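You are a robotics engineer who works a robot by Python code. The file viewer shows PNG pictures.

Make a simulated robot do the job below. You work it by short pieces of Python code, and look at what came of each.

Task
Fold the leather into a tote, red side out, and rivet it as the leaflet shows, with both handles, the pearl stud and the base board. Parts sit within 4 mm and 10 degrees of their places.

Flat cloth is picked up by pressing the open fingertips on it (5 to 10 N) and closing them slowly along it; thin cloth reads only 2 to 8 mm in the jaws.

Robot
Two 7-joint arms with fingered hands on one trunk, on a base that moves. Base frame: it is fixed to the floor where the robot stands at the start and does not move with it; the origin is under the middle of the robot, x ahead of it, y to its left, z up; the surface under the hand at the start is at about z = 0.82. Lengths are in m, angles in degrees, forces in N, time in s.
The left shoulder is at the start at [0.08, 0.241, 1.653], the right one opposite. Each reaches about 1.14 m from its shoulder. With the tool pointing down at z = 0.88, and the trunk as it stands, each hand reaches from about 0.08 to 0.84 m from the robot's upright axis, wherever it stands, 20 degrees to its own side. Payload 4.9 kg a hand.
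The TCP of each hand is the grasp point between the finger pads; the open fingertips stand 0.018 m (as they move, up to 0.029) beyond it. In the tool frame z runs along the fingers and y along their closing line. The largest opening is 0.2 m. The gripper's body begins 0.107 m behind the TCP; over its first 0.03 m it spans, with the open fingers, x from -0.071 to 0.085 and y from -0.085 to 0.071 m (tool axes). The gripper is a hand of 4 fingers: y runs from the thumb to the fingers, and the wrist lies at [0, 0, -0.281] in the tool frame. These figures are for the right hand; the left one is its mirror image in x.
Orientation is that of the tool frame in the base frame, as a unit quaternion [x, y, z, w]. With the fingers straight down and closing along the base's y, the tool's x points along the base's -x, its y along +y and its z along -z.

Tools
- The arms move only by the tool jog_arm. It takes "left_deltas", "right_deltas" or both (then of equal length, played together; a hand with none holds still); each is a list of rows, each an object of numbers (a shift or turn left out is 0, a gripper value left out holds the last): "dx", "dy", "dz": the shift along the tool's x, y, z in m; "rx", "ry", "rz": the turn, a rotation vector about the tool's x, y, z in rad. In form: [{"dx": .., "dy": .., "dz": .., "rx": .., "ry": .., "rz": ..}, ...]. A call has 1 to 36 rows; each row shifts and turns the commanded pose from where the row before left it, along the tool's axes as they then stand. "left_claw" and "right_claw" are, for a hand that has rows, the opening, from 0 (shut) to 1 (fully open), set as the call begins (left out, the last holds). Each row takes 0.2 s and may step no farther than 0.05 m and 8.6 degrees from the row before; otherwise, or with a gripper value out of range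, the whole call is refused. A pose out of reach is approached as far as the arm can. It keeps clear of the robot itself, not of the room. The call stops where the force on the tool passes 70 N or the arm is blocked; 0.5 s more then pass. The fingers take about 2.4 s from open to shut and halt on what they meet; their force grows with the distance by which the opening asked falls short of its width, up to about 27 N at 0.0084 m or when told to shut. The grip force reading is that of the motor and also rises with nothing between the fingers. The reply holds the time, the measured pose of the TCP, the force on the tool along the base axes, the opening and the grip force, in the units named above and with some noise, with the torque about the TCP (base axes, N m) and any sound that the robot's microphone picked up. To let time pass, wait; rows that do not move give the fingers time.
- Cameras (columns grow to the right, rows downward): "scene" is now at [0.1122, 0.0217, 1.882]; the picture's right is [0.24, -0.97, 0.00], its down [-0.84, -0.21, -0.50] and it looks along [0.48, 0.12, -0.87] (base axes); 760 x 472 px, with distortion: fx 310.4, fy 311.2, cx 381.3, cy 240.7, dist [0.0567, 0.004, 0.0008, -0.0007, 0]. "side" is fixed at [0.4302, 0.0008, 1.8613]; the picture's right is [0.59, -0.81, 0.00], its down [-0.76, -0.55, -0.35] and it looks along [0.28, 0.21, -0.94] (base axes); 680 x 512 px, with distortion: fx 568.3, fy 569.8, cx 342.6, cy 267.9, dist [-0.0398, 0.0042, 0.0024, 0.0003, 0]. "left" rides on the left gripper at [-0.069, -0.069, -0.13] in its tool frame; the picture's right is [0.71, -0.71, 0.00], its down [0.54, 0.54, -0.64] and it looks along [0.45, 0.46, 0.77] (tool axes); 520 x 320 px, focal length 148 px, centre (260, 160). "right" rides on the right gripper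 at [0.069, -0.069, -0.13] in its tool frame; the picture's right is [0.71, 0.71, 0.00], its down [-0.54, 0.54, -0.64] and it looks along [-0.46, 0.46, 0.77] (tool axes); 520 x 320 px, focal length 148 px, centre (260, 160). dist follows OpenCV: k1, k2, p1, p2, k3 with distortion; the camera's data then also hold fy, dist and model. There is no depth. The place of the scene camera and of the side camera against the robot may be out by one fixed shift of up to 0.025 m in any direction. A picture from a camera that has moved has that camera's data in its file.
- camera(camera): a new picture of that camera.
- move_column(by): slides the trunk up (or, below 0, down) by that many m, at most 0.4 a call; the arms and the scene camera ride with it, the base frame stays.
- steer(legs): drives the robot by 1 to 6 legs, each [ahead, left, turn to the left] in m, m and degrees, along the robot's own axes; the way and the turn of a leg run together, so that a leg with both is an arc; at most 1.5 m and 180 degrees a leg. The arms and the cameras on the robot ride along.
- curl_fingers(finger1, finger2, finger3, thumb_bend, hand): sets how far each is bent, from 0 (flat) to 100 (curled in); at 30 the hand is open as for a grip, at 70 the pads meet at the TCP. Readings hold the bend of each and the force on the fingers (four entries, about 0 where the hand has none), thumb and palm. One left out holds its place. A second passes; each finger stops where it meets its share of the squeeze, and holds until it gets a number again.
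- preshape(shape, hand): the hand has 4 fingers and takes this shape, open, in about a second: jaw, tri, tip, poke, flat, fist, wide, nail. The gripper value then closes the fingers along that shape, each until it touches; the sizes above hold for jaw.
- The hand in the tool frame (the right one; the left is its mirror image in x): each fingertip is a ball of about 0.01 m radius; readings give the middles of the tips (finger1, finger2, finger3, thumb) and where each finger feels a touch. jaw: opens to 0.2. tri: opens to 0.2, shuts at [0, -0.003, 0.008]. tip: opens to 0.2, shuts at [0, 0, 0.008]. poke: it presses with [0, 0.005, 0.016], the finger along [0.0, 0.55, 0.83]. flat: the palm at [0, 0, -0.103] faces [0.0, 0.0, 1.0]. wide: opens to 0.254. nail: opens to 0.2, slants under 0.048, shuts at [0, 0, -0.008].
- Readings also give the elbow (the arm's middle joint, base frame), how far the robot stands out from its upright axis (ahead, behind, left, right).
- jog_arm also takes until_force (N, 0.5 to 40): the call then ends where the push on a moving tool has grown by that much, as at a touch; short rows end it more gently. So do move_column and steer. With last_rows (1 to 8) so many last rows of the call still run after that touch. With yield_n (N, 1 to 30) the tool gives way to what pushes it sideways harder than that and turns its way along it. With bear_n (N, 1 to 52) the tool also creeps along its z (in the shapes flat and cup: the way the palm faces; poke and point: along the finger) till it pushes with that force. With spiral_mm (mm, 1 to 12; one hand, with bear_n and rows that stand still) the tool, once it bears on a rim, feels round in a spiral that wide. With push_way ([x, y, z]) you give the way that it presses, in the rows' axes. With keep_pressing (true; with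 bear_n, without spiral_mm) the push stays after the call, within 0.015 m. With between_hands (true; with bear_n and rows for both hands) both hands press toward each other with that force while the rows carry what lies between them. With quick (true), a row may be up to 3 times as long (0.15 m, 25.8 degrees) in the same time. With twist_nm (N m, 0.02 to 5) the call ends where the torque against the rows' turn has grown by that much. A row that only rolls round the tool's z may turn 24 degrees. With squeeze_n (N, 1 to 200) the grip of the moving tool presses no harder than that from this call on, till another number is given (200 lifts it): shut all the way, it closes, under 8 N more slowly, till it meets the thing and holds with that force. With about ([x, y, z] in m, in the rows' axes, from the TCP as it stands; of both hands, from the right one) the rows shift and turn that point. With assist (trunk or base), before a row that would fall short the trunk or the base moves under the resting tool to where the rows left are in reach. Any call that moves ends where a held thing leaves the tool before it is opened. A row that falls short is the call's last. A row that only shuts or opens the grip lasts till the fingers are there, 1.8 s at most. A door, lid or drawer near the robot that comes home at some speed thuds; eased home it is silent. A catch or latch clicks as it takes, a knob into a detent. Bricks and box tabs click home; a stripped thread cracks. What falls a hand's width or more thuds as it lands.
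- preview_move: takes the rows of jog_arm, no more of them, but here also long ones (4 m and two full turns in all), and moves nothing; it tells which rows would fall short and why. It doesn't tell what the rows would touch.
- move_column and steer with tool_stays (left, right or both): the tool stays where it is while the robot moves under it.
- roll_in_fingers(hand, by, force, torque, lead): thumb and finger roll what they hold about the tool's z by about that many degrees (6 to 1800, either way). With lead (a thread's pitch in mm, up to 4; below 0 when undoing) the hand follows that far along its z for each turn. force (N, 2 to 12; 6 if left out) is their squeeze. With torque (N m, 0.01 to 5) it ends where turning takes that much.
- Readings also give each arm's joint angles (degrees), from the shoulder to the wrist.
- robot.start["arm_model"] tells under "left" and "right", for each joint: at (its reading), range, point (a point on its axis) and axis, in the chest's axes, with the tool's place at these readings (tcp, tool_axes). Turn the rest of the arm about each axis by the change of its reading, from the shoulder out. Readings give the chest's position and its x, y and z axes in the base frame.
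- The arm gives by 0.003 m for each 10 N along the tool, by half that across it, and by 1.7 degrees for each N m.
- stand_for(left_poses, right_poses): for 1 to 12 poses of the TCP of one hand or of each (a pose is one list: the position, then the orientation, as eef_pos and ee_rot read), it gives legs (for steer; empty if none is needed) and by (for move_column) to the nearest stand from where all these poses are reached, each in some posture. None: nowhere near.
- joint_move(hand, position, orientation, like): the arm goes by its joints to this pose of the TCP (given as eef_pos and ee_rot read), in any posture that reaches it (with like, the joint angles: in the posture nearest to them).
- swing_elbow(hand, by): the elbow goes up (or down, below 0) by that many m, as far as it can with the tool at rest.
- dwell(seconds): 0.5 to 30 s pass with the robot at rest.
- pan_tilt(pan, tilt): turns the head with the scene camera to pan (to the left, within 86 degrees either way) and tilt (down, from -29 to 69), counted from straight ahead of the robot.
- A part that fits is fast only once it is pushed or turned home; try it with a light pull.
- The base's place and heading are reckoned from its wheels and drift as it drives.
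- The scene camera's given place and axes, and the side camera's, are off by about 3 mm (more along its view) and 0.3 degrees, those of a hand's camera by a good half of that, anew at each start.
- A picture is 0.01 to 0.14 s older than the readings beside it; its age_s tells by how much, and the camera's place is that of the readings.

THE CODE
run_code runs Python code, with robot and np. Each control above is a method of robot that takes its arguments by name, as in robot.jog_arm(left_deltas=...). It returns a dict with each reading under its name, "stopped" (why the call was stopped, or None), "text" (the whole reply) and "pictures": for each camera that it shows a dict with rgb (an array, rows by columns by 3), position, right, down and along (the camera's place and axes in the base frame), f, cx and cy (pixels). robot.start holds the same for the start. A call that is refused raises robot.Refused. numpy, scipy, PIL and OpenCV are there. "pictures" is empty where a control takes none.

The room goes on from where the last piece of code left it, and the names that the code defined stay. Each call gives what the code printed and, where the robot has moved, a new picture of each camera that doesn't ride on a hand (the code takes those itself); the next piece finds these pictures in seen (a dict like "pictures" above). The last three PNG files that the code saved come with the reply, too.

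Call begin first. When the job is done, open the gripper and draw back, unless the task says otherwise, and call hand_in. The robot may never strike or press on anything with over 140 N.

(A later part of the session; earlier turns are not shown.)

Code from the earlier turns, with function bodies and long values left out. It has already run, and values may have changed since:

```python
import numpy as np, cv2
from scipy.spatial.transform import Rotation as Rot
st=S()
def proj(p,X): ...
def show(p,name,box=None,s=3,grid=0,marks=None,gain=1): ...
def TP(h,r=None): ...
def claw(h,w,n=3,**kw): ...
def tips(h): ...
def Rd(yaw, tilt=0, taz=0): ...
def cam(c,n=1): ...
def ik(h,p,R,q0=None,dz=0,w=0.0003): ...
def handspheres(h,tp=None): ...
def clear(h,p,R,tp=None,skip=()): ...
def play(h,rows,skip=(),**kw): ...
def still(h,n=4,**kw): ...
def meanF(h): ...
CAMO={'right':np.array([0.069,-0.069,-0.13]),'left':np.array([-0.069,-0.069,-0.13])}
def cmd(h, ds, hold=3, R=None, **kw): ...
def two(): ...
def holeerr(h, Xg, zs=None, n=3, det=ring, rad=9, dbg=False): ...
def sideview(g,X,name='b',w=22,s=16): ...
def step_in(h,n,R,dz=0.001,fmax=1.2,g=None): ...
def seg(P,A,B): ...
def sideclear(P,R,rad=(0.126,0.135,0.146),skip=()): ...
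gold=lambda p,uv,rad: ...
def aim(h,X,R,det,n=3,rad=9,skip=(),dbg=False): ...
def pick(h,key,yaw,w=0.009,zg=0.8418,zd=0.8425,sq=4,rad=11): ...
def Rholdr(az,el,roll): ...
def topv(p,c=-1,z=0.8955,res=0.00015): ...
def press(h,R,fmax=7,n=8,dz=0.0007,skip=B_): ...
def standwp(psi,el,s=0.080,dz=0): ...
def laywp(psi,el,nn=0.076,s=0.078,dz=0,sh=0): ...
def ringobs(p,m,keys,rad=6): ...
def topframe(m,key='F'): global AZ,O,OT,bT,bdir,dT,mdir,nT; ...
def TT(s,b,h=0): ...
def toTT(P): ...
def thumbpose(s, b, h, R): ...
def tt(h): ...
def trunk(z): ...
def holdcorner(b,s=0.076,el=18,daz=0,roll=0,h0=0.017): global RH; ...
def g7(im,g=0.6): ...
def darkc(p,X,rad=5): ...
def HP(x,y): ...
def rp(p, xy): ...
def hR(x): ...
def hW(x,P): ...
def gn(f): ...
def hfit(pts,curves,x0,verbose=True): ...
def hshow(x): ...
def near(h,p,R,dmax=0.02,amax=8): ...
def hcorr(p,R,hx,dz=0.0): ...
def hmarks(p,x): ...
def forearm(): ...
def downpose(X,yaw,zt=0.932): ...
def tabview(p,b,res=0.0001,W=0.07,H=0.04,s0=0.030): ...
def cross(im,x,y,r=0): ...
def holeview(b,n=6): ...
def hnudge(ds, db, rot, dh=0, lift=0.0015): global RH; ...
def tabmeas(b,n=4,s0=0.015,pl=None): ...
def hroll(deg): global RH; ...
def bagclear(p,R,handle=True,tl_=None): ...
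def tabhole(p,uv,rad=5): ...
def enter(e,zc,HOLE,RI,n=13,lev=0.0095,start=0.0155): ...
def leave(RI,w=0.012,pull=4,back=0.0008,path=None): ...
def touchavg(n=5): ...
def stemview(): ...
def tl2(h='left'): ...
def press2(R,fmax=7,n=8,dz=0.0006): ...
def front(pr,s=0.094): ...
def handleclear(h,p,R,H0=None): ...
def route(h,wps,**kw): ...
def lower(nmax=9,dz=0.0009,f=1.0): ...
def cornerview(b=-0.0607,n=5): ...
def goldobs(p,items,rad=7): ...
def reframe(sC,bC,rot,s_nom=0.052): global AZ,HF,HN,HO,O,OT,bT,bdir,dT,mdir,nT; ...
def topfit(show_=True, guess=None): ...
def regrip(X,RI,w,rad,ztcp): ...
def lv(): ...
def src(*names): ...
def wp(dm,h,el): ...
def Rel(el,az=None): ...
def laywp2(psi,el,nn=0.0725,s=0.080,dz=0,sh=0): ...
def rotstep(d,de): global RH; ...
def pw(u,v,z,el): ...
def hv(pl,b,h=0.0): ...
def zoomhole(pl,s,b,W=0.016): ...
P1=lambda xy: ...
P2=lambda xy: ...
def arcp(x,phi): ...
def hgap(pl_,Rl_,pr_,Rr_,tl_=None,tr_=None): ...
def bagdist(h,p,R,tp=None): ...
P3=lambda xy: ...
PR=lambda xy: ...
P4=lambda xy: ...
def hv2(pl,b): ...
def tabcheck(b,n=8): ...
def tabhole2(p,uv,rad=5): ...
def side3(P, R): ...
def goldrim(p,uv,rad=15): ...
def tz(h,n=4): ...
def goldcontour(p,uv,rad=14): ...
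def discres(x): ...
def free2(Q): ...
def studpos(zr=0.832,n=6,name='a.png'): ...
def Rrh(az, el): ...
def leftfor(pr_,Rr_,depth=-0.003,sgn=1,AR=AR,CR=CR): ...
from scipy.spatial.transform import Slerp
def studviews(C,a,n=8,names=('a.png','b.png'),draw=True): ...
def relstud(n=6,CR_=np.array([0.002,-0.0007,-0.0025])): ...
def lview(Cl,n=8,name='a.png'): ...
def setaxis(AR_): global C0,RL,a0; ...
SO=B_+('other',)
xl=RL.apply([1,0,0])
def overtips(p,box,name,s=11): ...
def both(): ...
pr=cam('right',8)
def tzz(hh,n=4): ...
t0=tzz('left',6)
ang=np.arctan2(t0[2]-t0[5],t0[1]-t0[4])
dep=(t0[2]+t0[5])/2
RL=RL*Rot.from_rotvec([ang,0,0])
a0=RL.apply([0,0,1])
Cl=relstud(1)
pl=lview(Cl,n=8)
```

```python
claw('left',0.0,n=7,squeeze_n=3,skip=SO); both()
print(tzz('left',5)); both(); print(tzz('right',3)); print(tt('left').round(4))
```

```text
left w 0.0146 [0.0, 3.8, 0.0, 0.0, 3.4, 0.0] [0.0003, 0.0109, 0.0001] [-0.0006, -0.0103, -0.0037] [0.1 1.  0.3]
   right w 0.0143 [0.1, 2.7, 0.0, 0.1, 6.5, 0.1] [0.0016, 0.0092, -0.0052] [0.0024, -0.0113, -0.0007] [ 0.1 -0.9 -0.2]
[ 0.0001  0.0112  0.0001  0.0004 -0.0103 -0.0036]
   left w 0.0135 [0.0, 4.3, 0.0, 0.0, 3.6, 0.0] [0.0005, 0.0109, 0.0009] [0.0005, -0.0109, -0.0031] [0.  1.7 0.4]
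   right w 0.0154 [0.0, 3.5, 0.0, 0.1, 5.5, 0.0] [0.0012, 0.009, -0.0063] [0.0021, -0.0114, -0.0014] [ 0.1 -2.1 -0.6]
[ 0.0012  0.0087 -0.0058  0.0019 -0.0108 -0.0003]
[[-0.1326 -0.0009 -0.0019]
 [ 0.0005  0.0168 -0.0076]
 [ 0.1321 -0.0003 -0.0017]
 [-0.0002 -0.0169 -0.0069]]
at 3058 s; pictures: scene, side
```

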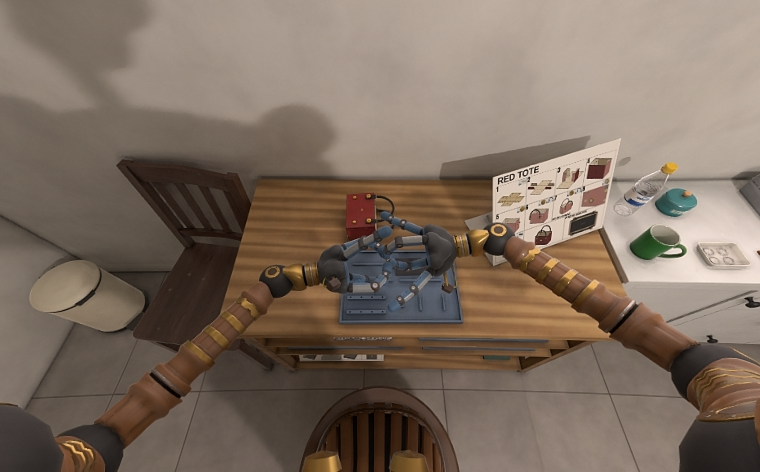

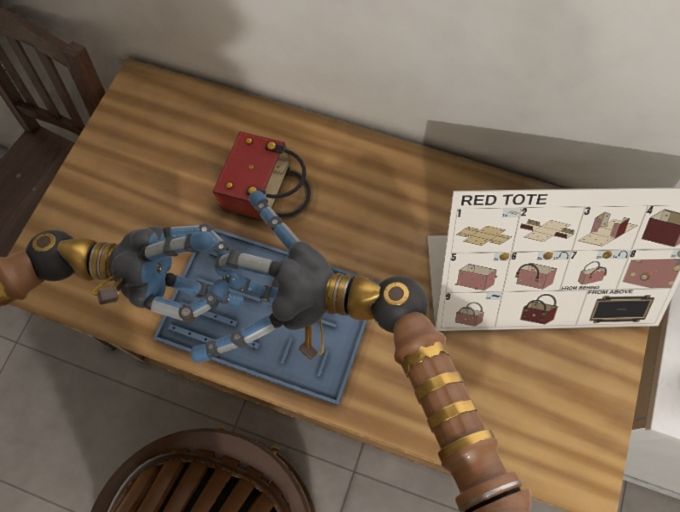

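```python
for i in range(6):
    cmd('left',[-a0*0.0007],R=RL,hold=4,skip=SO); print(i,'axial L',(meanF('left')@a0).round(2),'R',(meanF('right')@a0).round(2)); both()
    if (meanF('left')@a0-meanF('right')@a0)/2>0.7 or not st.r.get('left_touch'): break
print(tzz('left',4),tzz('right',3))
pl=cam('left',8); pr=cam('right',8)
overtips(pl,(212,110,308,195),'a.png'); overtips(pr,(212,110,308,195),'b.png')
```

```text
0 axial L -1.94 R 1.61
   left w 0.0134 [0.0, 3.6, 0.0, 0.1, 3.7, 0.0] [0.0011, 0.0121, 0.0004] [-0.0003, -0.0102, -0.0034] [-0.3  1.9  1.1]
   right w 0.0142 [0.0, 3.7, 0.0, 0.0, 7.3, 0.0] [0.0009, 0.0091, -0.006] [0.0024, -0.0106, 0.0001] [ 0.2 -1.6 -1.2]
1 axial L -1.65 R 1.41
   left w 0.0134 [0.0, 3.6, 0.0, 0.0, 3.7, 0.0] [0.0008, 0.0106, 0.0011] [0.0001, -0.0099, -0.0024] [-0.6  1.5  2. ]
   right w 0.0141 [0.1, 3.4, 0.0, 0.1, 7.5, 0.1] [0.0009, 0.009, -0.006] [0.0017, -0.0111, 0.0009] [ 0.6 -1.3 -2.1]
2 axial L -1.42 R 1.34
   left w 0.013 [0.0, 3.4, 0.0, 0.1, 3.9, 0.1] [-0.0002, 0.0102, 0.0019] [-0.001, -0.0112, -0.0009] [-0.6  1.3  1.2]
   right w 0.0134 [0.0, 2.5, 0.0, 0.0, 6.3, 0.0] [0.0025, 0.0089, -0.0063] [0.0026, -0.0112, 0.0001] [ 0.7 -1.2 -1.1]
3 axial L -1.17 R 0.74
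   left w 0.013 [0.1, 3.1, 0.0, 0.0, 3.8, 0.0] [0.0003, 0.0096, 0.0016] [-0.0006, -0.0107, -0.0019] [-0.7  1.   0.3]
   right w 0.0133 [0.1, 3.0, 0.0, 0.0, 6.2, 0.1] [0.0021, 0.009, -0.0062] [0.0017, -0.0098, 0.0002] [ 0.1 -0.7 -0.4]
4 axial L -0.23 R 0.18
   left w 0.0123 [0.1, 2.8, 0.0, 0.0, 4.0, 0.1] [0.0002, 0.01, 0.0027] [0.0007, -0.0109, 0.0001] [-0.6  0.1  0.1]
   right w 0.0136 [0.1, 2.9, 0.0, 0.0, 6.8, 0.0] [0.002, 0.0086, -0.0056] [0.0012, -0.0108, 0.0002] [ 0.3 -0.1 -0. ]
5 axial L 0.65 R -0.73
   left w 0.0123 [0.0, 2.2, 0.0, 0.1, 4.4, 0.0] [-0.0002, 0.0106, 0.0019] [-0.0001, -0.0111, 0.0] [-0.7 -0.8 -0.2]
   right w 0.0136 [0.0, 2.7, 0.0, 0.0, 7.3, 0.0] [0.0026, 0.009, -0.0053] [0.0005, -0.0108, 0.0007] [ 0.6  0.9 -0.2]
[ 0.      0.0099  0.0023  0.0002 -0.0109 -0.0001] [ 0.0019  0.0094 -0.0048  0.0012 -0.0107  0.0006]
at 3068 s; pictures: scene, side, a.png.png, b.png.png
```

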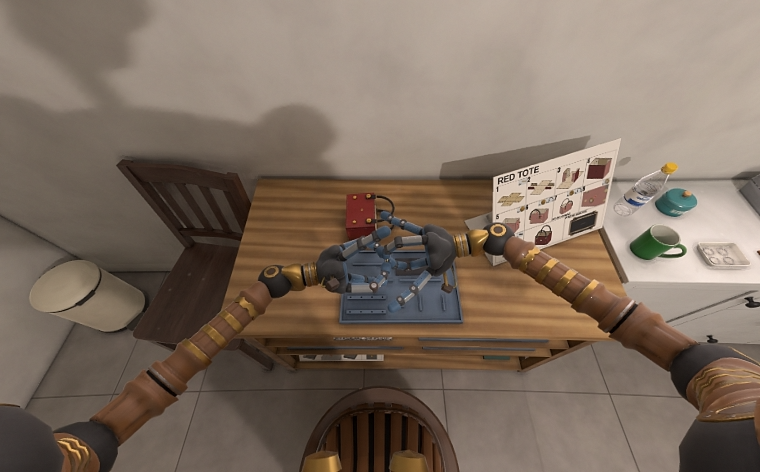

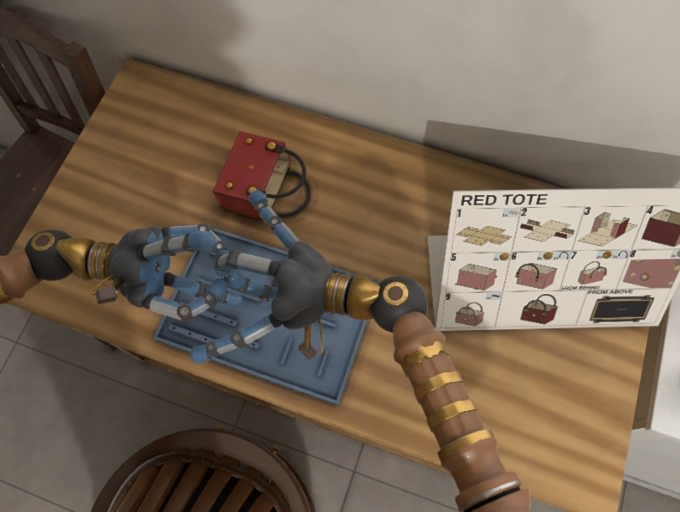

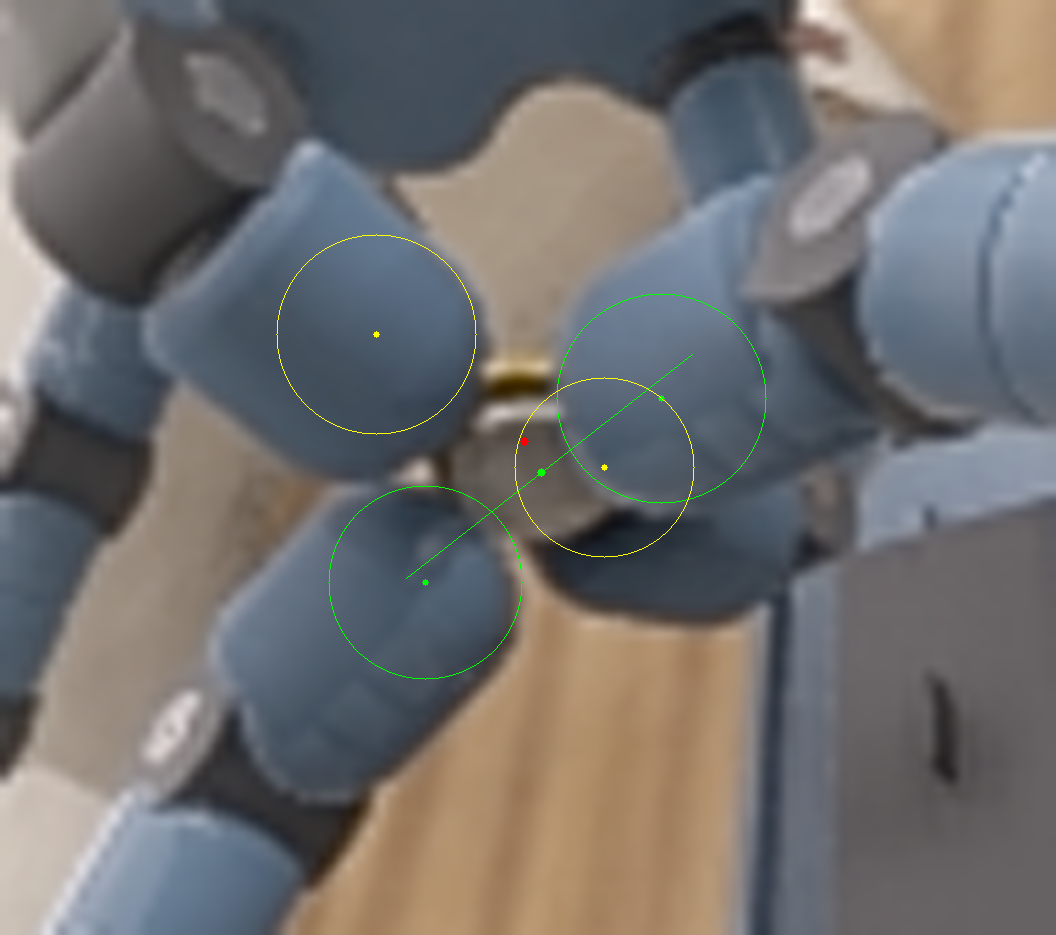

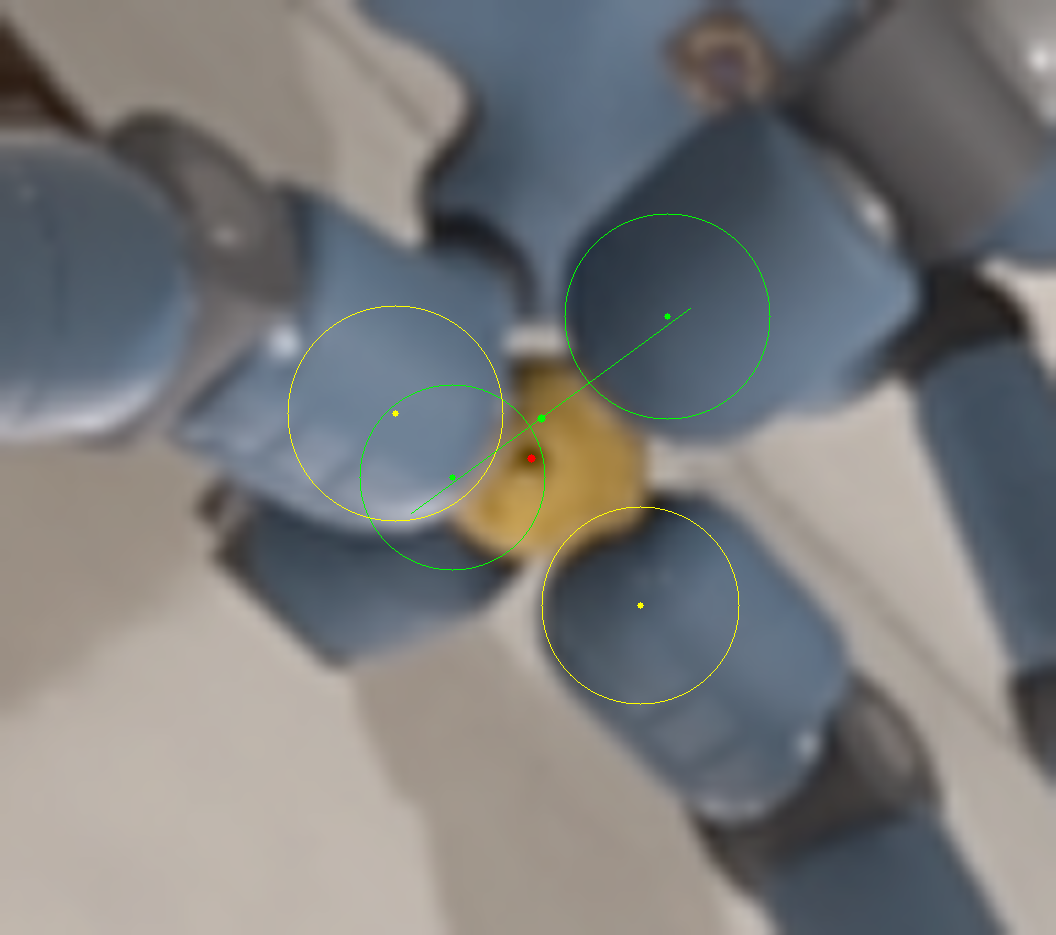

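```python
claw('left',0.028,n=4,skip=SO); both(); print(tzz('right',3))
ang=np.radians(5)
play('left',[dict(rx=float(ang)*0.5),dict(rx=float(ang)*0.5),dict(dz=0.003),dict(dz=0.0022),dict(dx=0),dict(dx=0),dict(dx=0)],skip=SO)
RL=RL*Rot.from_rotvec([ang,0,0]); a0=RL.apply([0,0,1])
Cl=relstud(1); pl=lview(Cl,n=8); both()
claw('left',0.0,n=7,squeeze_n=3,skip=SO); both()
print(tzz('left',4)); both(); print(tt('left').round(4))
```

```text
left w 0.0267 [0.0, 0.0, 0.0, 0.0, 0.0, 0.0] None None [-0.  -0.3 -0.2]
   right w 0.0137 [0.0, 2.6, 0.1, 0.0, 5.6, 0.1] [0.0021, 0.0087, -0.0065] [0.0013, -0.0108, 0.0006] [0.1 0.2 0.1]
[ 0.0015  0.0088 -0.0053  0.0019 -0.0108  0.0002]
stud in left [-0.0008  0.0008 -0.0013] sd [0. 0. 0.]
   left w 0.0267 [0.0, 0.0, 0.0, 0.1, 0.1, 0.0] None None [ 0.2 -0.2 -0.2]
   right w 0.0137 [0.0, 2.7, 0.0, 0.1, 5.7, 0.0] [0.0001, 0.0102, -0.0055] [0.0014, -0.0114, 0.0011] [ 0.4  0.3 -0.2]
   left w 0.014 [0.0, 3.9, 0.0, 0.1, 2.3, 0.0] [-0.001, 0.0095, -0.0019] [-0.0013, -0.0105, -0.0006] [-0.2  1.   0.1]
   right w 0.0135 [0.0, 2.8, 0.0, 0.0, 7.6, 0.0] [0.0011, 0.0088, -0.0061] [0.0026, -0.01, -0.0006] [ 0.1 -0.7 -0.3]
[-0.001   0.0102 -0.002  -0.0013 -0.0109 -0.0005]
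   left w 0.014 [0.0, 3.8, 0.0, 0.0, 2.4, 0.1] [-0.0014, 0.01, -0.0025] [-0.0009, -0.0108, -0.0011] [0.6 1.6 0.4]
   right w 0.0135 [0.0, 2.8, 0.0, 0.1, 7.5, 0.0] [0.0009, 0.0088, -0.0064] [0.0022, -0.011, 0.0002] [-0.6 -1.8 -0.2]
[[-0.1318 -0.0001 -0.0022]
 [-0.0006  0.015  -0.0076]
 [ 0.1329  0.0002 -0.0016]
 [-0.0007 -0.0157 -0.008 ]]
at 3075 s; pictures: scene, side, a.png.png
```

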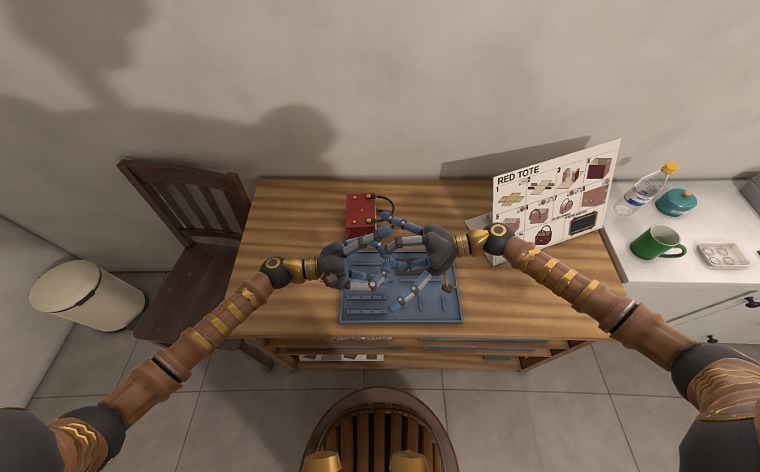

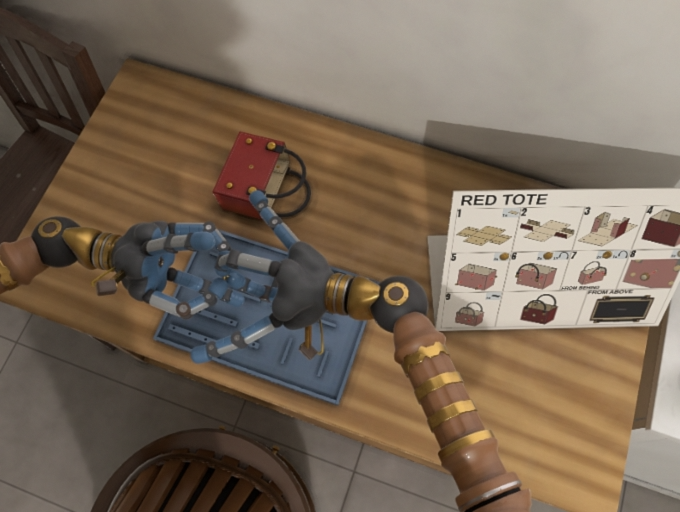

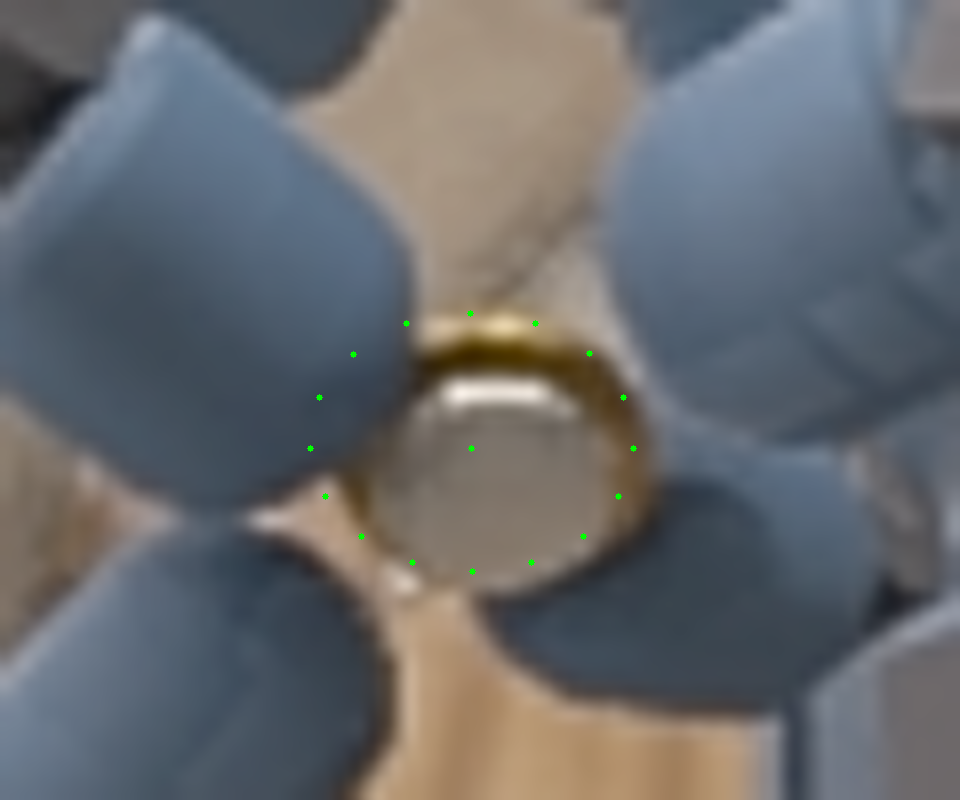

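```python
claw('left',0.028,n=4,skip=SO); both(); print(tzz('right',3))
ang=np.radians(-2)
play('left',[dict(rx=float(ang)),dict(dz=0.003,dx=-0.0008),dict(dx=0),dict(dx=0),dict(dx=0)],skip=SO)
RL=RL*Rot.from_rotvec([ang,0,0]); a0=RL.apply([0,0,1])
Cl=relstud(1); pl=lview(Cl,n=6); both()
claw('left',0.0,n=7,squeeze_n=3,skip=SO); both()
print(tzz('left',4)); both(); print(tt('left').round(4))
```

```text
left w 0.0289 [0.0, 0.0, 0.1, 0.0, 0.0, 0.0] None None [ 0.2  0.4 -0. ]
   right w 0.0135 [0.0, 2.7, 0.0, 0.1, 7.3, 0.0] [0.002, 0.0088, -0.0062] [0.0016, -0.011, -0.0004] [-0.1 -0.6 -0. ]
[ 0.0019  0.0094 -0.0059  0.0017 -0.011  -0.0001]
stud in left [ 0.0015 -0.0014 -0.0048] sd [0. 0. 0.]
   left w 0.0289 [0.0, 0.0, 0.0, 0.1, 0.0, 0.0] None None [ 0.1 -0.1 -0.2]
   right w 0.0135 [0.0, 2.8, 0.0, 0.0, 7.4, 0.1] [0.0026, 0.0095, -0.0058] [0.0015, -0.0109, -0.0003] [ 0.1 -0.3 -0.3]
   left w 0.0179 [0.0, 2.5, 0.0, 0.0, 3.0, 0.0] [0.0009, 0.0089, -0.0053] [0.0002, -0.0116, -0.0045] [-0.2  0.3  0.2]
   right w 0.0135 [0.1, 2.6, 0.0, 0.0, 7.9, 0.1] [0.0016, 0.009, -0.0063] [0.001, -0.011, 0.0006] [ 0.1 -0.1 -0.1]
[ 0.0008  0.0091 -0.0062 -0.0001 -0.0122 -0.0048]
   left w 0.0179 [0.0, 2.6, 0.0, 0.0, 3.0, 0.1] [0.0013, 0.0092, -0.0062] [-0.0002, -0.0118, -0.0044] [-0.6  0.2  0.3]
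   right w 0.0135 [0.0, 2.6, 0.1, 0.0, 7.9, 0.0] [0.0013, 0.0086, -0.0066] [0.0008, -0.0104, -0.0004] [ 0.6 -0.5 -0. ]
[[-0.1325  0.0003 -0.0035]
 [ 0.0001  0.017  -0.0083]
 [ 0.1325 -0.0004 -0.0019]
 [-0.0006 -0.0202 -0.0079]]
at 3083 s; pictures: scene, side, a.png.png
```

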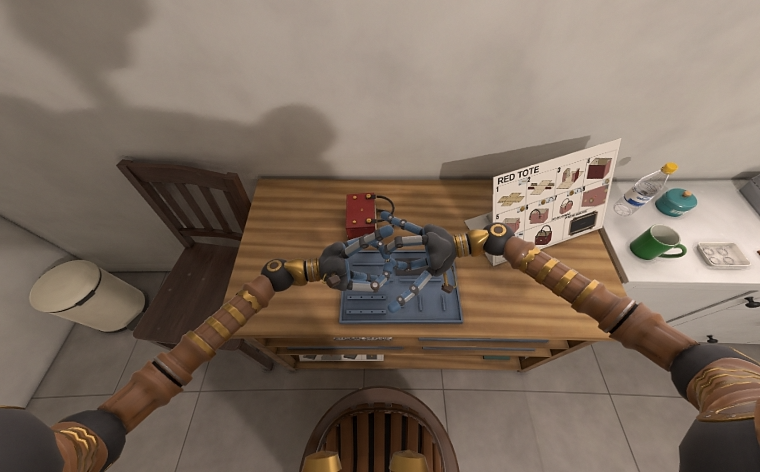

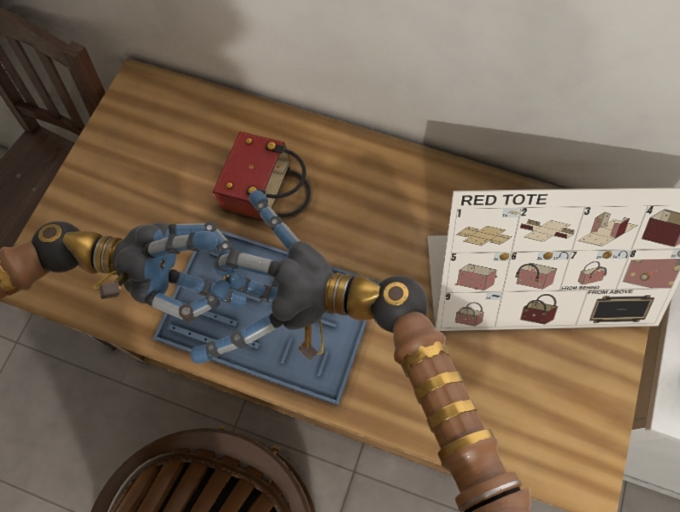

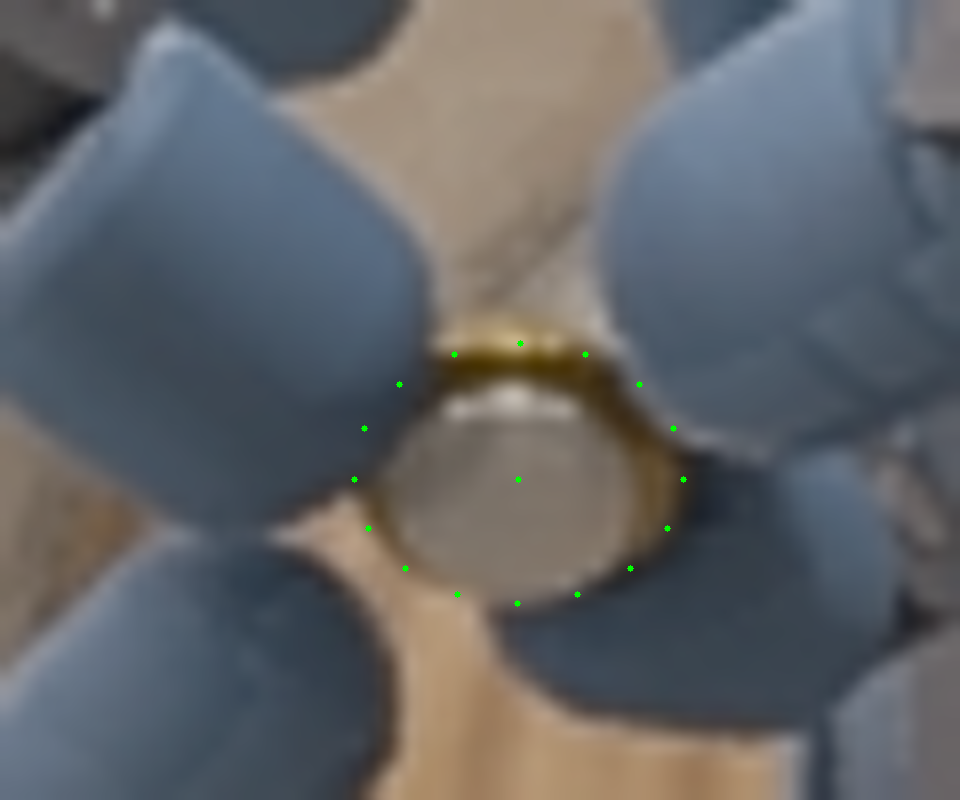

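```python
for i in range(10):
    cmd('left',[-a0*0.0009],R=RL,hold=4,skip=SO); ax_=(meanF('left')@a0-meanF('right')@a0)/2; print(i,'axial',ax_.round(2)); both()
    T=st.r.get('left_touch')
    if not T or ax_>2.2 or (T[1][2]>-0.001 and T[3][2]>-0.001) or st.r['right_touch'][1][2]>-0.003: break
print(tzz('left',4),tzz('right',3))
```

```text
0 axial 0.17
   left w 0.0176 [0.0, 2.6, 0.1, 0.1, 2.2, 0.0] [0.0011, 0.0098, -0.0044] [0.0, -0.0114, -0.0056] [ 0.6 -0.   0.1]
   right w 0.0134 [0.0, 2.5, 0.0, 0.0, 6.9, 0.0] [0.001, 0.009, -0.0051] [0.0008, -0.0113, 0.0002] [-0.3  0.1  0.3]
1 axial -0.26
   left w 0.018 [0.1, 1.6, 0.0, 0.1, 1.9, 0.1] [0.0011, 0.0111, -0.0043] [-0.0002, -0.0117, -0.0045] [-0.3  0.1  0. ]
   right w 0.013 [0.1, 2.5, 0.0, 0.0, 6.6, 0.0] [0.0015, 0.0095, -0.0055] [0.0004, -0.0114, -0.0003] [ 0.2 -0.3  0.3]
2 axial -0.49
   left w 0.017 [0.0, 1.2, 0.0, 0.0, 2.4, 0.0] [0.001, 0.0091, -0.0023] [0.0002, -0.0123, -0.0023] [-0.2  0.6  0.6]
   right w 0.0129 [0.0, 2.0, 0.0, 0.1, 7.0, 0.1] [0.0016, 0.0084, -0.0053] [0.0013, -0.0124, 0.0004] [ 0.7 -0.2 -0.9]
3 axial -0.24
   left w 0.0168 [0.0, 0.9, 0.0, 0.0, 2.4, 0.0] [0.0013, 0.0095, -0.0021] [-0.0007, -0.012, -0.0003] [-0.5  0.3  0.2]
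   right w 0.0129 [0.1, 2.3, 0.0, 0.0, 6.5, 0.0] [0.0015, 0.0094, -0.0057] [0.0016, -0.0111, 0.0013] [ 0.5 -0.  -0.6]
4 axial -0.07
   left w 0.0163 [0.1, 1.4, 0.0, 0.0, 2.7, 0.0] [0.0008, 0.0089, -0.0018] [-0.0012, -0.0125, -0.0011] [-0.4 -0.   0.7]
   right w 0.0131 [0.0, 1.6, 0.0, 0.0, 7.0, 0.1] [0.0021, 0.0078, -0.0065] [0.0022, -0.0115, 0.0012] [ 0.6  0.  -0.8]
5 axial -0.2
   left w 0.0157 [0.1, 1.2, 0.1, 0.0, 3.0, 0.1] [0.0005, 0.0081, -0.0014] [-0.001, -0.0125, -0.0015] [-1.3  0.   0.9]
   right w 0.0132 [0.0, 1.7, 0.0, 0.1, 7.6, 0.0] [0.0008, 0.0081, -0.0064] [0.0022, -0.0108, 0.0014] [ 0.8  0.  -1.1]
6 axial 1.76
   left w 0.015 [0.0, 2.2, 0.0, 0.0, 3.0, 0.0] [0.0008, 0.0103, 0.0] [-0.0007, -0.012, -0.0001] [ 0.4 -1.7  0.9]
   right w 0.0141 [0.0, 1.6, 0.0, 0.0, 8.6, 0.0] [0.0012, 0.0088, -0.0062] [0.0017, -0.0109, 0.0002] [-0.   1.8 -0.8]
[ 0.0011  0.0103 -0.0001 -0.0012 -0.0122  0.    ] [ 0.0008  0.0088 -0.006   0.002  -0.011   0.0002]
at 3093 s; pictures: scene, side
```

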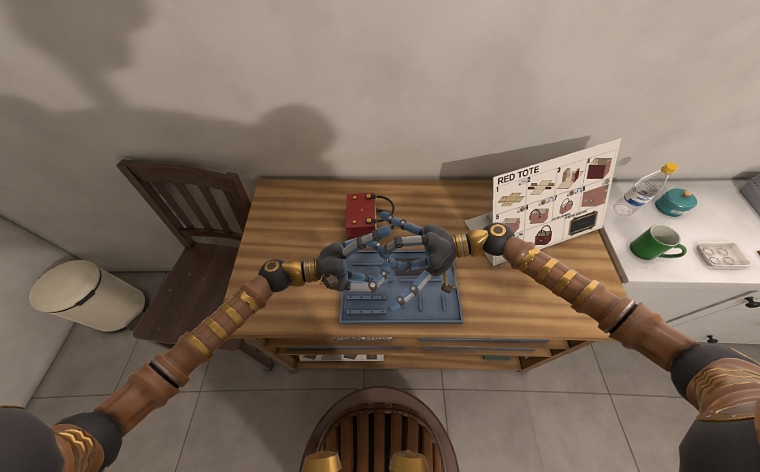

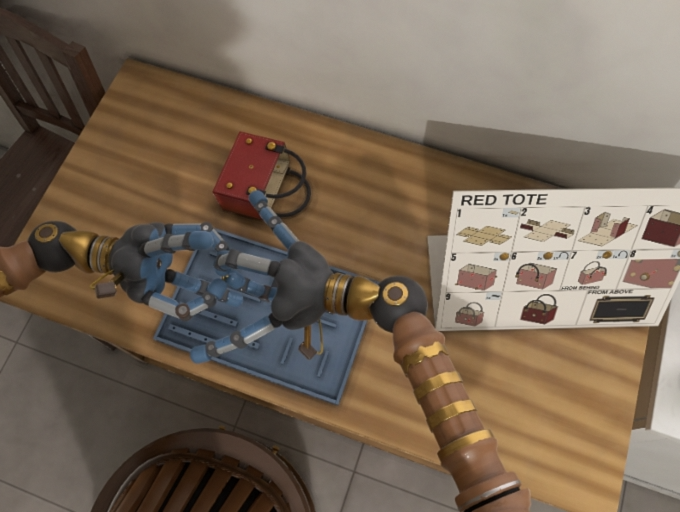

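```python
cmd('left',[a0*0.0005],R=RL,hold=4,skip=SO); both()
claw('right',0.03,n=4,skip=SO); both()
print(tzz('left',5))
pl=lview(np.array([0,0,0.0]),n=6)
pr=cam('right',8); show(pr,'b.png',(215,110,305,190),10)
```

```text
left w 0.0149 [0.0, 2.7, 0.0, 0.0, 3.0, 0.1] [0.0006, 0.0105, 0.0] [-0.0001, -0.012, -0.0004] [ 0.4 -1.6  0.7]
   right w 0.0133 [0.0, 2.1, 0.0, 0.0, 7.4, 0.0] [0.0007, 0.0089, -0.0051] [0.002, -0.0107, 0.001] [-0.5  1.6 -0.8]
   left w 0.0149 [0.0, 2.7, 0.1, 0.0, 3.2, 0.0] [0.0013, 0.0098, -0.0005] [-0.0007, -0.012, -0.0009] [ 0.1 -0.4  0.3]
   right w 0.0281 [0.0, 0.0, 0.1, 0.0, 0.0, 0.0] None None [-0.1  0.3 -0.1]
[ 0.0011  0.0101 -0.0001 -0.0009 -0.0121 -0.0011]
at 3098 s; pictures: scene, side, a.png.png, b.png.png
```

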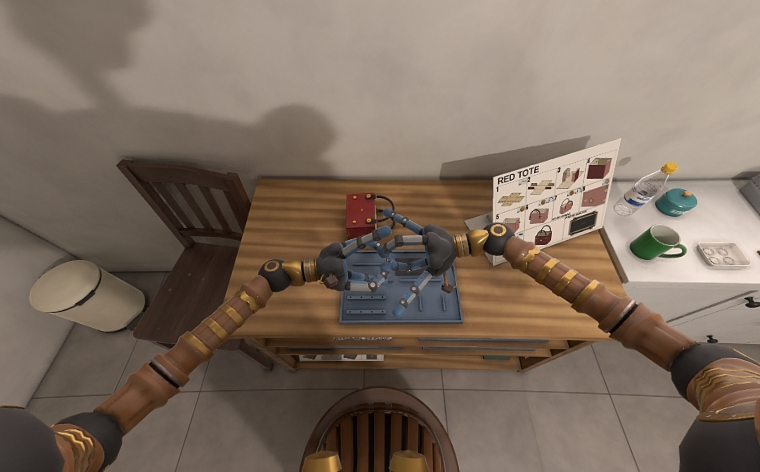

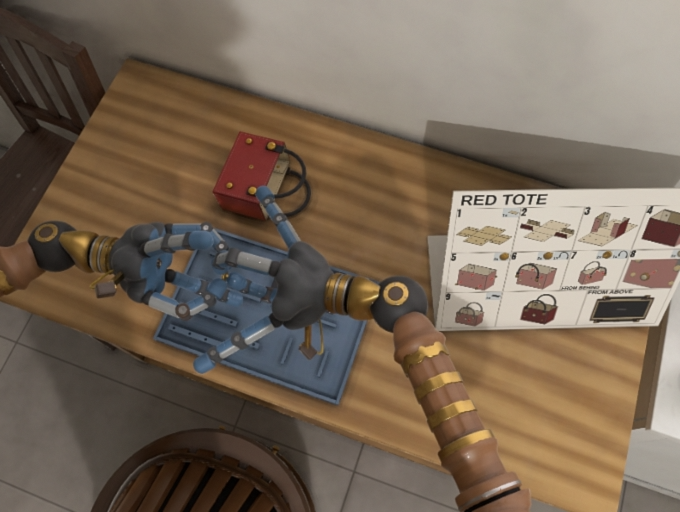

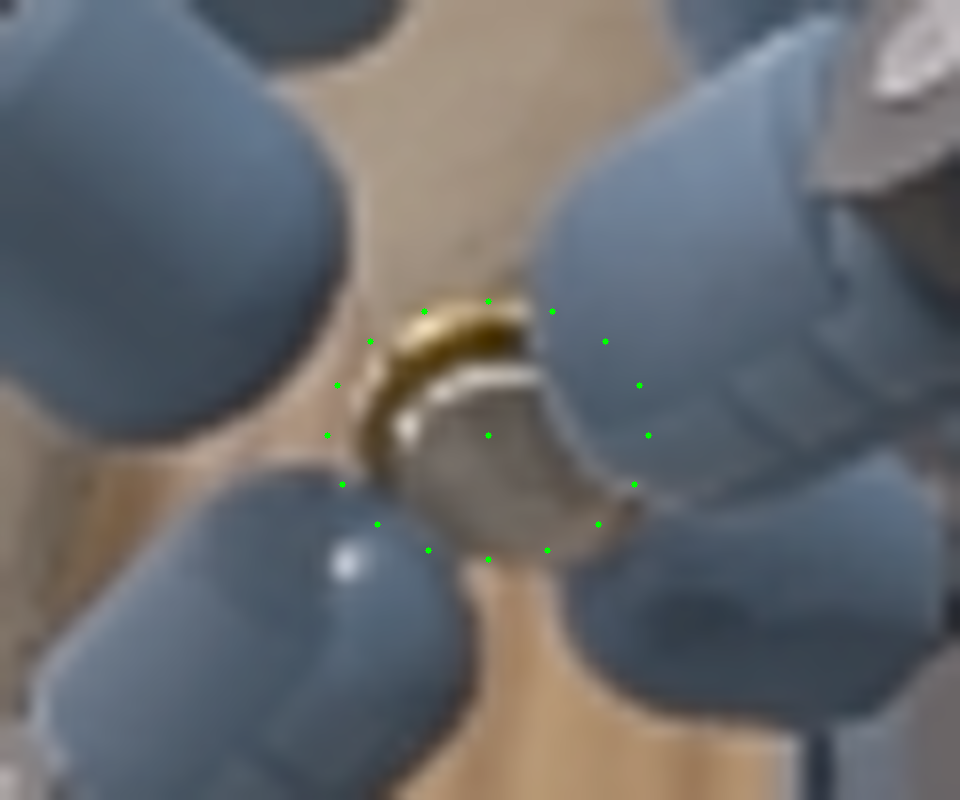

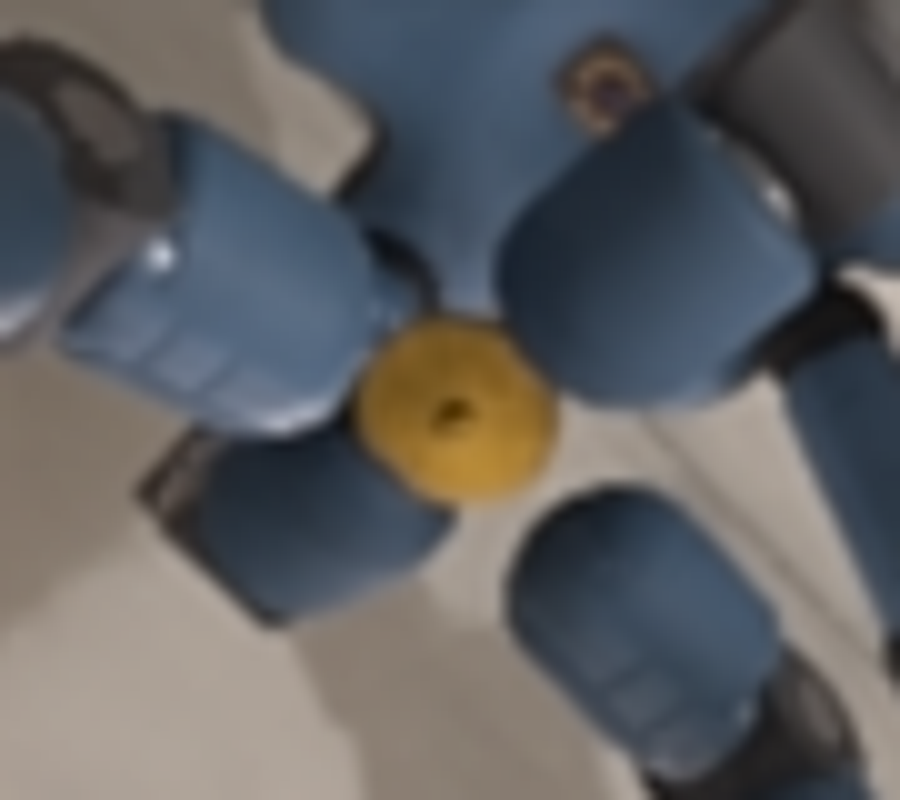

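```python
claw('right',0.042,n=3,skip=SO)
p,R=TP('right'); zr=R.apply([0,0,1])
cmd('right',[-zr*0.004,-zr*0.006,-zr*0.01,-zr*0.02,-zr*0.03,-zr*0.02],R=R,skip=SO); both()
pr_,Rr_=TP('right'); print(pr_,forearm(),clear('right',pr_,Rr_,tt('right')))
PV=np.array([0.64,0.20,0.97])
sl=Slerp([0,1],Rot.concatenate([TP('left')[1],Rd(-80)])); p0=TP('left')[0]; q=np.array(st.r['left_joint angles'])
for f in np.linspace(0,1,6):
    p=p0+(PV-p0)*f; q,e1,_=ik('left',p,sl(f),q0=q); c=clear('left',p,sl(f),tt('left')); print(f,q.round(0),hgap(p,sl(f),pr_,Rr_,tt('left'),tt('right')),{k:round(v,3) for k,v in c.items() if v<0.08})
print(tzz('left',3))
```

```text
left w 0.0149 [0.1, 2.8, 0.0, 0.0, 3.2, 0.0] [0.0015, 0.0099, 0.0001] [-0.0011, -0.0126, -0.0006] [ 0.1 -0.   0. ]
   right w 0.0403 [0.0, 0.0, 0.0, 0.0, 0.0, 0.1] None None [-0.3 -0.3  0.4]
[0.6431 0.0641 1.0347] (array([ 0.308, -0.394,  1.209]), array([ 0.665, -0.209,  1.097]), 0.179) {'wall': 0.2948954845991108, 'table': 0.13527765015762624, 'tray': 0.11927765015762627, 'chairback': 0.586768968287461, 'cabinet': 0.3657661432711543, 'leaflet': 0.1275730081163573, 'leafbase': 0.21162120091398987, 'trayin': 0.10727765015762628, 'bag': 0.12361586049874236, 'other': 0.08614500630539657}
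0.0 [  91.   33. -124.  100.  125.  -47.  -11.] (0.0861, [-0.131, 0.0, -0.002], [0.0, 0.055, -0.019]) {'table': 0.053, 'tray': 0.037, 'trayin': 0.025}
0.2 [  88.   37. -121.  110.   96.  -45.   18.] (0.0526, [-0.131, 0.0, -0.002], [0.0, 0.055, -0.019]) {'table': 0.051, 'tray': 0.035, 'trayin': 0.023, 'other': 0.053}
0.4 [  83.   37. -115.  117.   69.  -57.   44.] (0.0183, [-0.131, 0.0, -0.002], [0.0, 0.055, -0.019]) {'table': 0.061, 'tray': 0.045, 'trayin': 0.033, 'other': 0.018}
0.6000000000000001 [  72.   35. -106.  121.   53.  -76.   59.] (-0.0026, [-0.131, 0.0, -0.002], [0.0, 0.03, -0.007]) {'tray': 0.066, 'trayin': 0.056, 'other': -0.003}
0.8 [ 56.  36. -98. 119.  45. -92.  69.] (0.0076, [-0.131, 0.0, -0.002], [0.0, -0.031, -0.007]) {'other': 0.008}
1.0 [  40.   40.  -92.  113.   42. -106.   77.] (0.0128, [-0.123, 0.0, -0.03], [0.0, -0.031, -0.007]) {'other': 0.013}
[-0.0006  0.0101  0.0001 -0.0009 -0.0124 -0.001 ]
at 3102 s; pictures: scene, side
```

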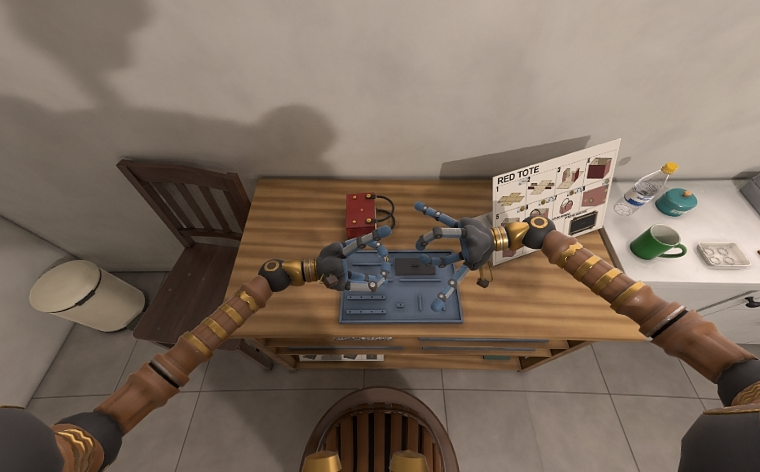

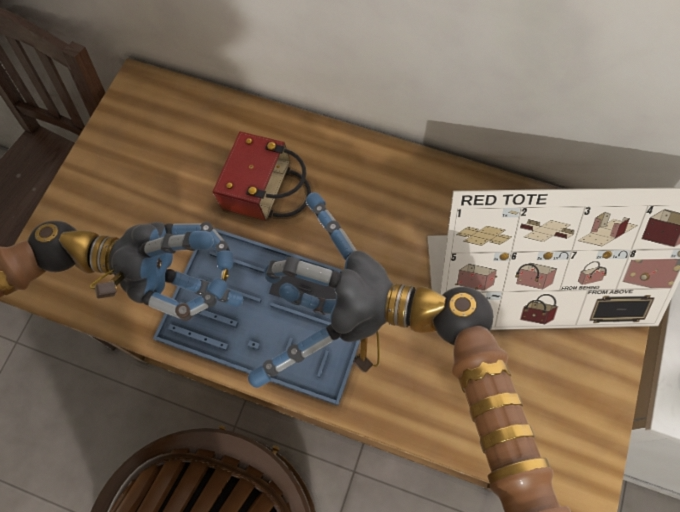

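```python
def occl(camp,X,spheres):
    P,r=spheres; d=X-camp; L=np.linalg.norm(d); d=d/L; t=np.clip((P-camp)@d,0,L-0.002); dist=np.linalg.norm(camp+t[:,None]*d-P,axis=1)-r
    return dist.min()
def viewsearch(pl_,Rl_,azwant,N=4000,seed=0,aztol=25,R0=None,p0=None):
    rng=np.random.default_rng(seed); P,r=handspheres('left',tt('left')); Pw=Rl_.apply(P)+pl_; r=np.array(r); Q,s=handspheres('right',tt('right')); s=np.array(s)
    X=pl_+Rl_.apply([0,0,0.006]); out=[]; R0=R0 or TP('right')[1]
    for i in range(N):
        az=np.radians(azwant+rng.uniform(-aztol,aztol)); po=np.radians(rng.uniform(62,88)); D=rng.uniform(0.13,0.24)
        c=X+Rl_.apply(D*np.array([np.sin(po)*np.cos(az),np.sin(po)*np.sin(az),np.cos(po)]))
        R=Rot.from_rotvec(rng.normal(size=3)*0.55)*R0; p=c-R.apply(CAMO['right'])
        v=R.inv().apply(X-c); al=v@np.array([-0.46,0.46,0.77]); 
        if al<0.05: continue
        ur=148*(v@np.array([0.71,0.71,0]))/al; ud=148*(v@np.array([-0.54,0.54,-0.64]))/al
        if abs(ur)>220 or abs(ud)>135: continue
        Qw=R.apply(Q)+p; g=(np.linalg.norm(Pw[:,None]-Qw[None],axis=2)-r[:,None]-s[None]).min()
        if g<0.025 or occl(c,X,(Qw,s))<0.012 or occl(c,X,(Pw,r))<0.0: continue
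        cl=clear('right',p,R,tt('right')); cl.pop('other',None)
        if min(cl.values())<0.03: continue
        out.append((al+0.03*(R*R0.inv()).magnitude(),p,R,np.degrees(az),np.degrees(po),g,(ur,ud)))
    out.sort(key=lambda a:a[0]); return out
import time; t0_=time.time()
pl_,Rl_=TP('left')
res=viewsearch(pl_,Rl_,-90,N=3000)
print(time.time()-t0_,len(res))
qr=np.array(st.r['right_joint angles'])
for o in res[:8]:
    q,e1,e2=ik('right',o[1],o[2],q0=qr); print(round(o[0],3),o[1].round(3),o[2].apply([0,0,1]).round(2),round(o[3]),round(o[4]),round(o[5],3),np.round(o[6]),q.round(0),round(e1,4))
```

```text
0.6941933631896973 0
at 3102 s; pictures: none, as the robot has not moved
```

```python
for azw,tol in ((-90,45),(-135,25),(-45,25),(90,45)):
    res=viewsearch(pl_,Rl_,azw,N=20000,aztol=tol); print(azw,len(res))
    for o in res[:5]:
        q,e1,e2=ik('right',o[1],o[2],q0=qr); print('  ',round(o[0],3),o[1].round(3),o[2].apply([0,0,1]).round(2),o[2].apply([0,1,0]).round(2),round(o[3]),round(o[4]),round(o[5],3),np.round(o[6]),q.round(0),round(e1,4))
```

```text
-90 0
-135 0
-45 0
90 0
at 3102 s; pictures: none, as the robot has not moved
```

```python
P,r=handspheres('left',tt('left')); print(np.c_[P,r].round(3)); print(CAMO)
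Q,s=handspheres('right',tt('right')); print(occl(np.array(CAMO['right']),np.array([0.05,0.05,0.05]),(Q,np.array(s))))
```

```text
[[-0.057  0.    -0.11   0.014]
 [-0.076  0.    -0.085  0.012]
 [-0.094  0.    -0.06   0.012]
 [-0.109  0.    -0.045  0.011]
 [-0.123  0.    -0.03   0.011]
 [-0.127  0.    -0.016  0.012]
 [-0.131  0.    -0.002  0.01 ]
 [-0.035  0.    -0.135  0.033]
 [ 0.     0.057 -0.11   0.014]
 [ 0.     0.063 -0.08   0.012]
 [ 0.     0.07  -0.049  0.012]
 [ 0.     0.056 -0.034  0.011]
 [ 0.     0.042 -0.018  0.011]
 [ 0.     0.029 -0.013  0.012]
 [ 0.     0.016 -0.008  0.01 ]
 [ 0.     0.035 -0.135  0.033]
 [ 0.057  0.    -0.11   0.014]
 [ 0.076  0.    -0.085  0.012]
 [ 0.095  0.    -0.061  0.012]
 [ 0.109  0.    -0.045  0.011]
 [ 0.124  0.    -0.03   0.011]
 [ 0.128  0.    -0.016  0.012]
 [ 0.132  0.    -0.002  0.01 ]
 [ 0.035  0.    -0.135  0.033]
 [ 0.    -0.057 -0.11   0.014]
 [ 0.    -0.065 -0.08   0.012]
 [ 0.    -0.072 -0.05   0.012]
 [ 0.    -0.059 -0.034  0.011]
 [ 0.    -0.045 -0.018  0.011]
 [ 0.    -0.032 -0.013  0.012]
 [ 0.    -0.019 -0.008  0.01 ]
 [ 0.    -0.035 -0.135  0.033]
 [-0.075 -0.075 -0.145  0.026]
 [-0.05  -0.05  -0.17   0.015]
 [ 0.     0.    -0.15   0.048]
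 [ 0.     0.    -0.2    0.035]
 [ 0.     0.    -0.24   0.035]
 [ 0.     0.    -0.281  0.048]]
{'right': array([ 0.069, -0.069, -0.13 ]), 'left': array([-0.069, -0.069, -0.13 ])}
-0.00876631206038593
at 3102 s; pictures: none, as the robot has not moved
```

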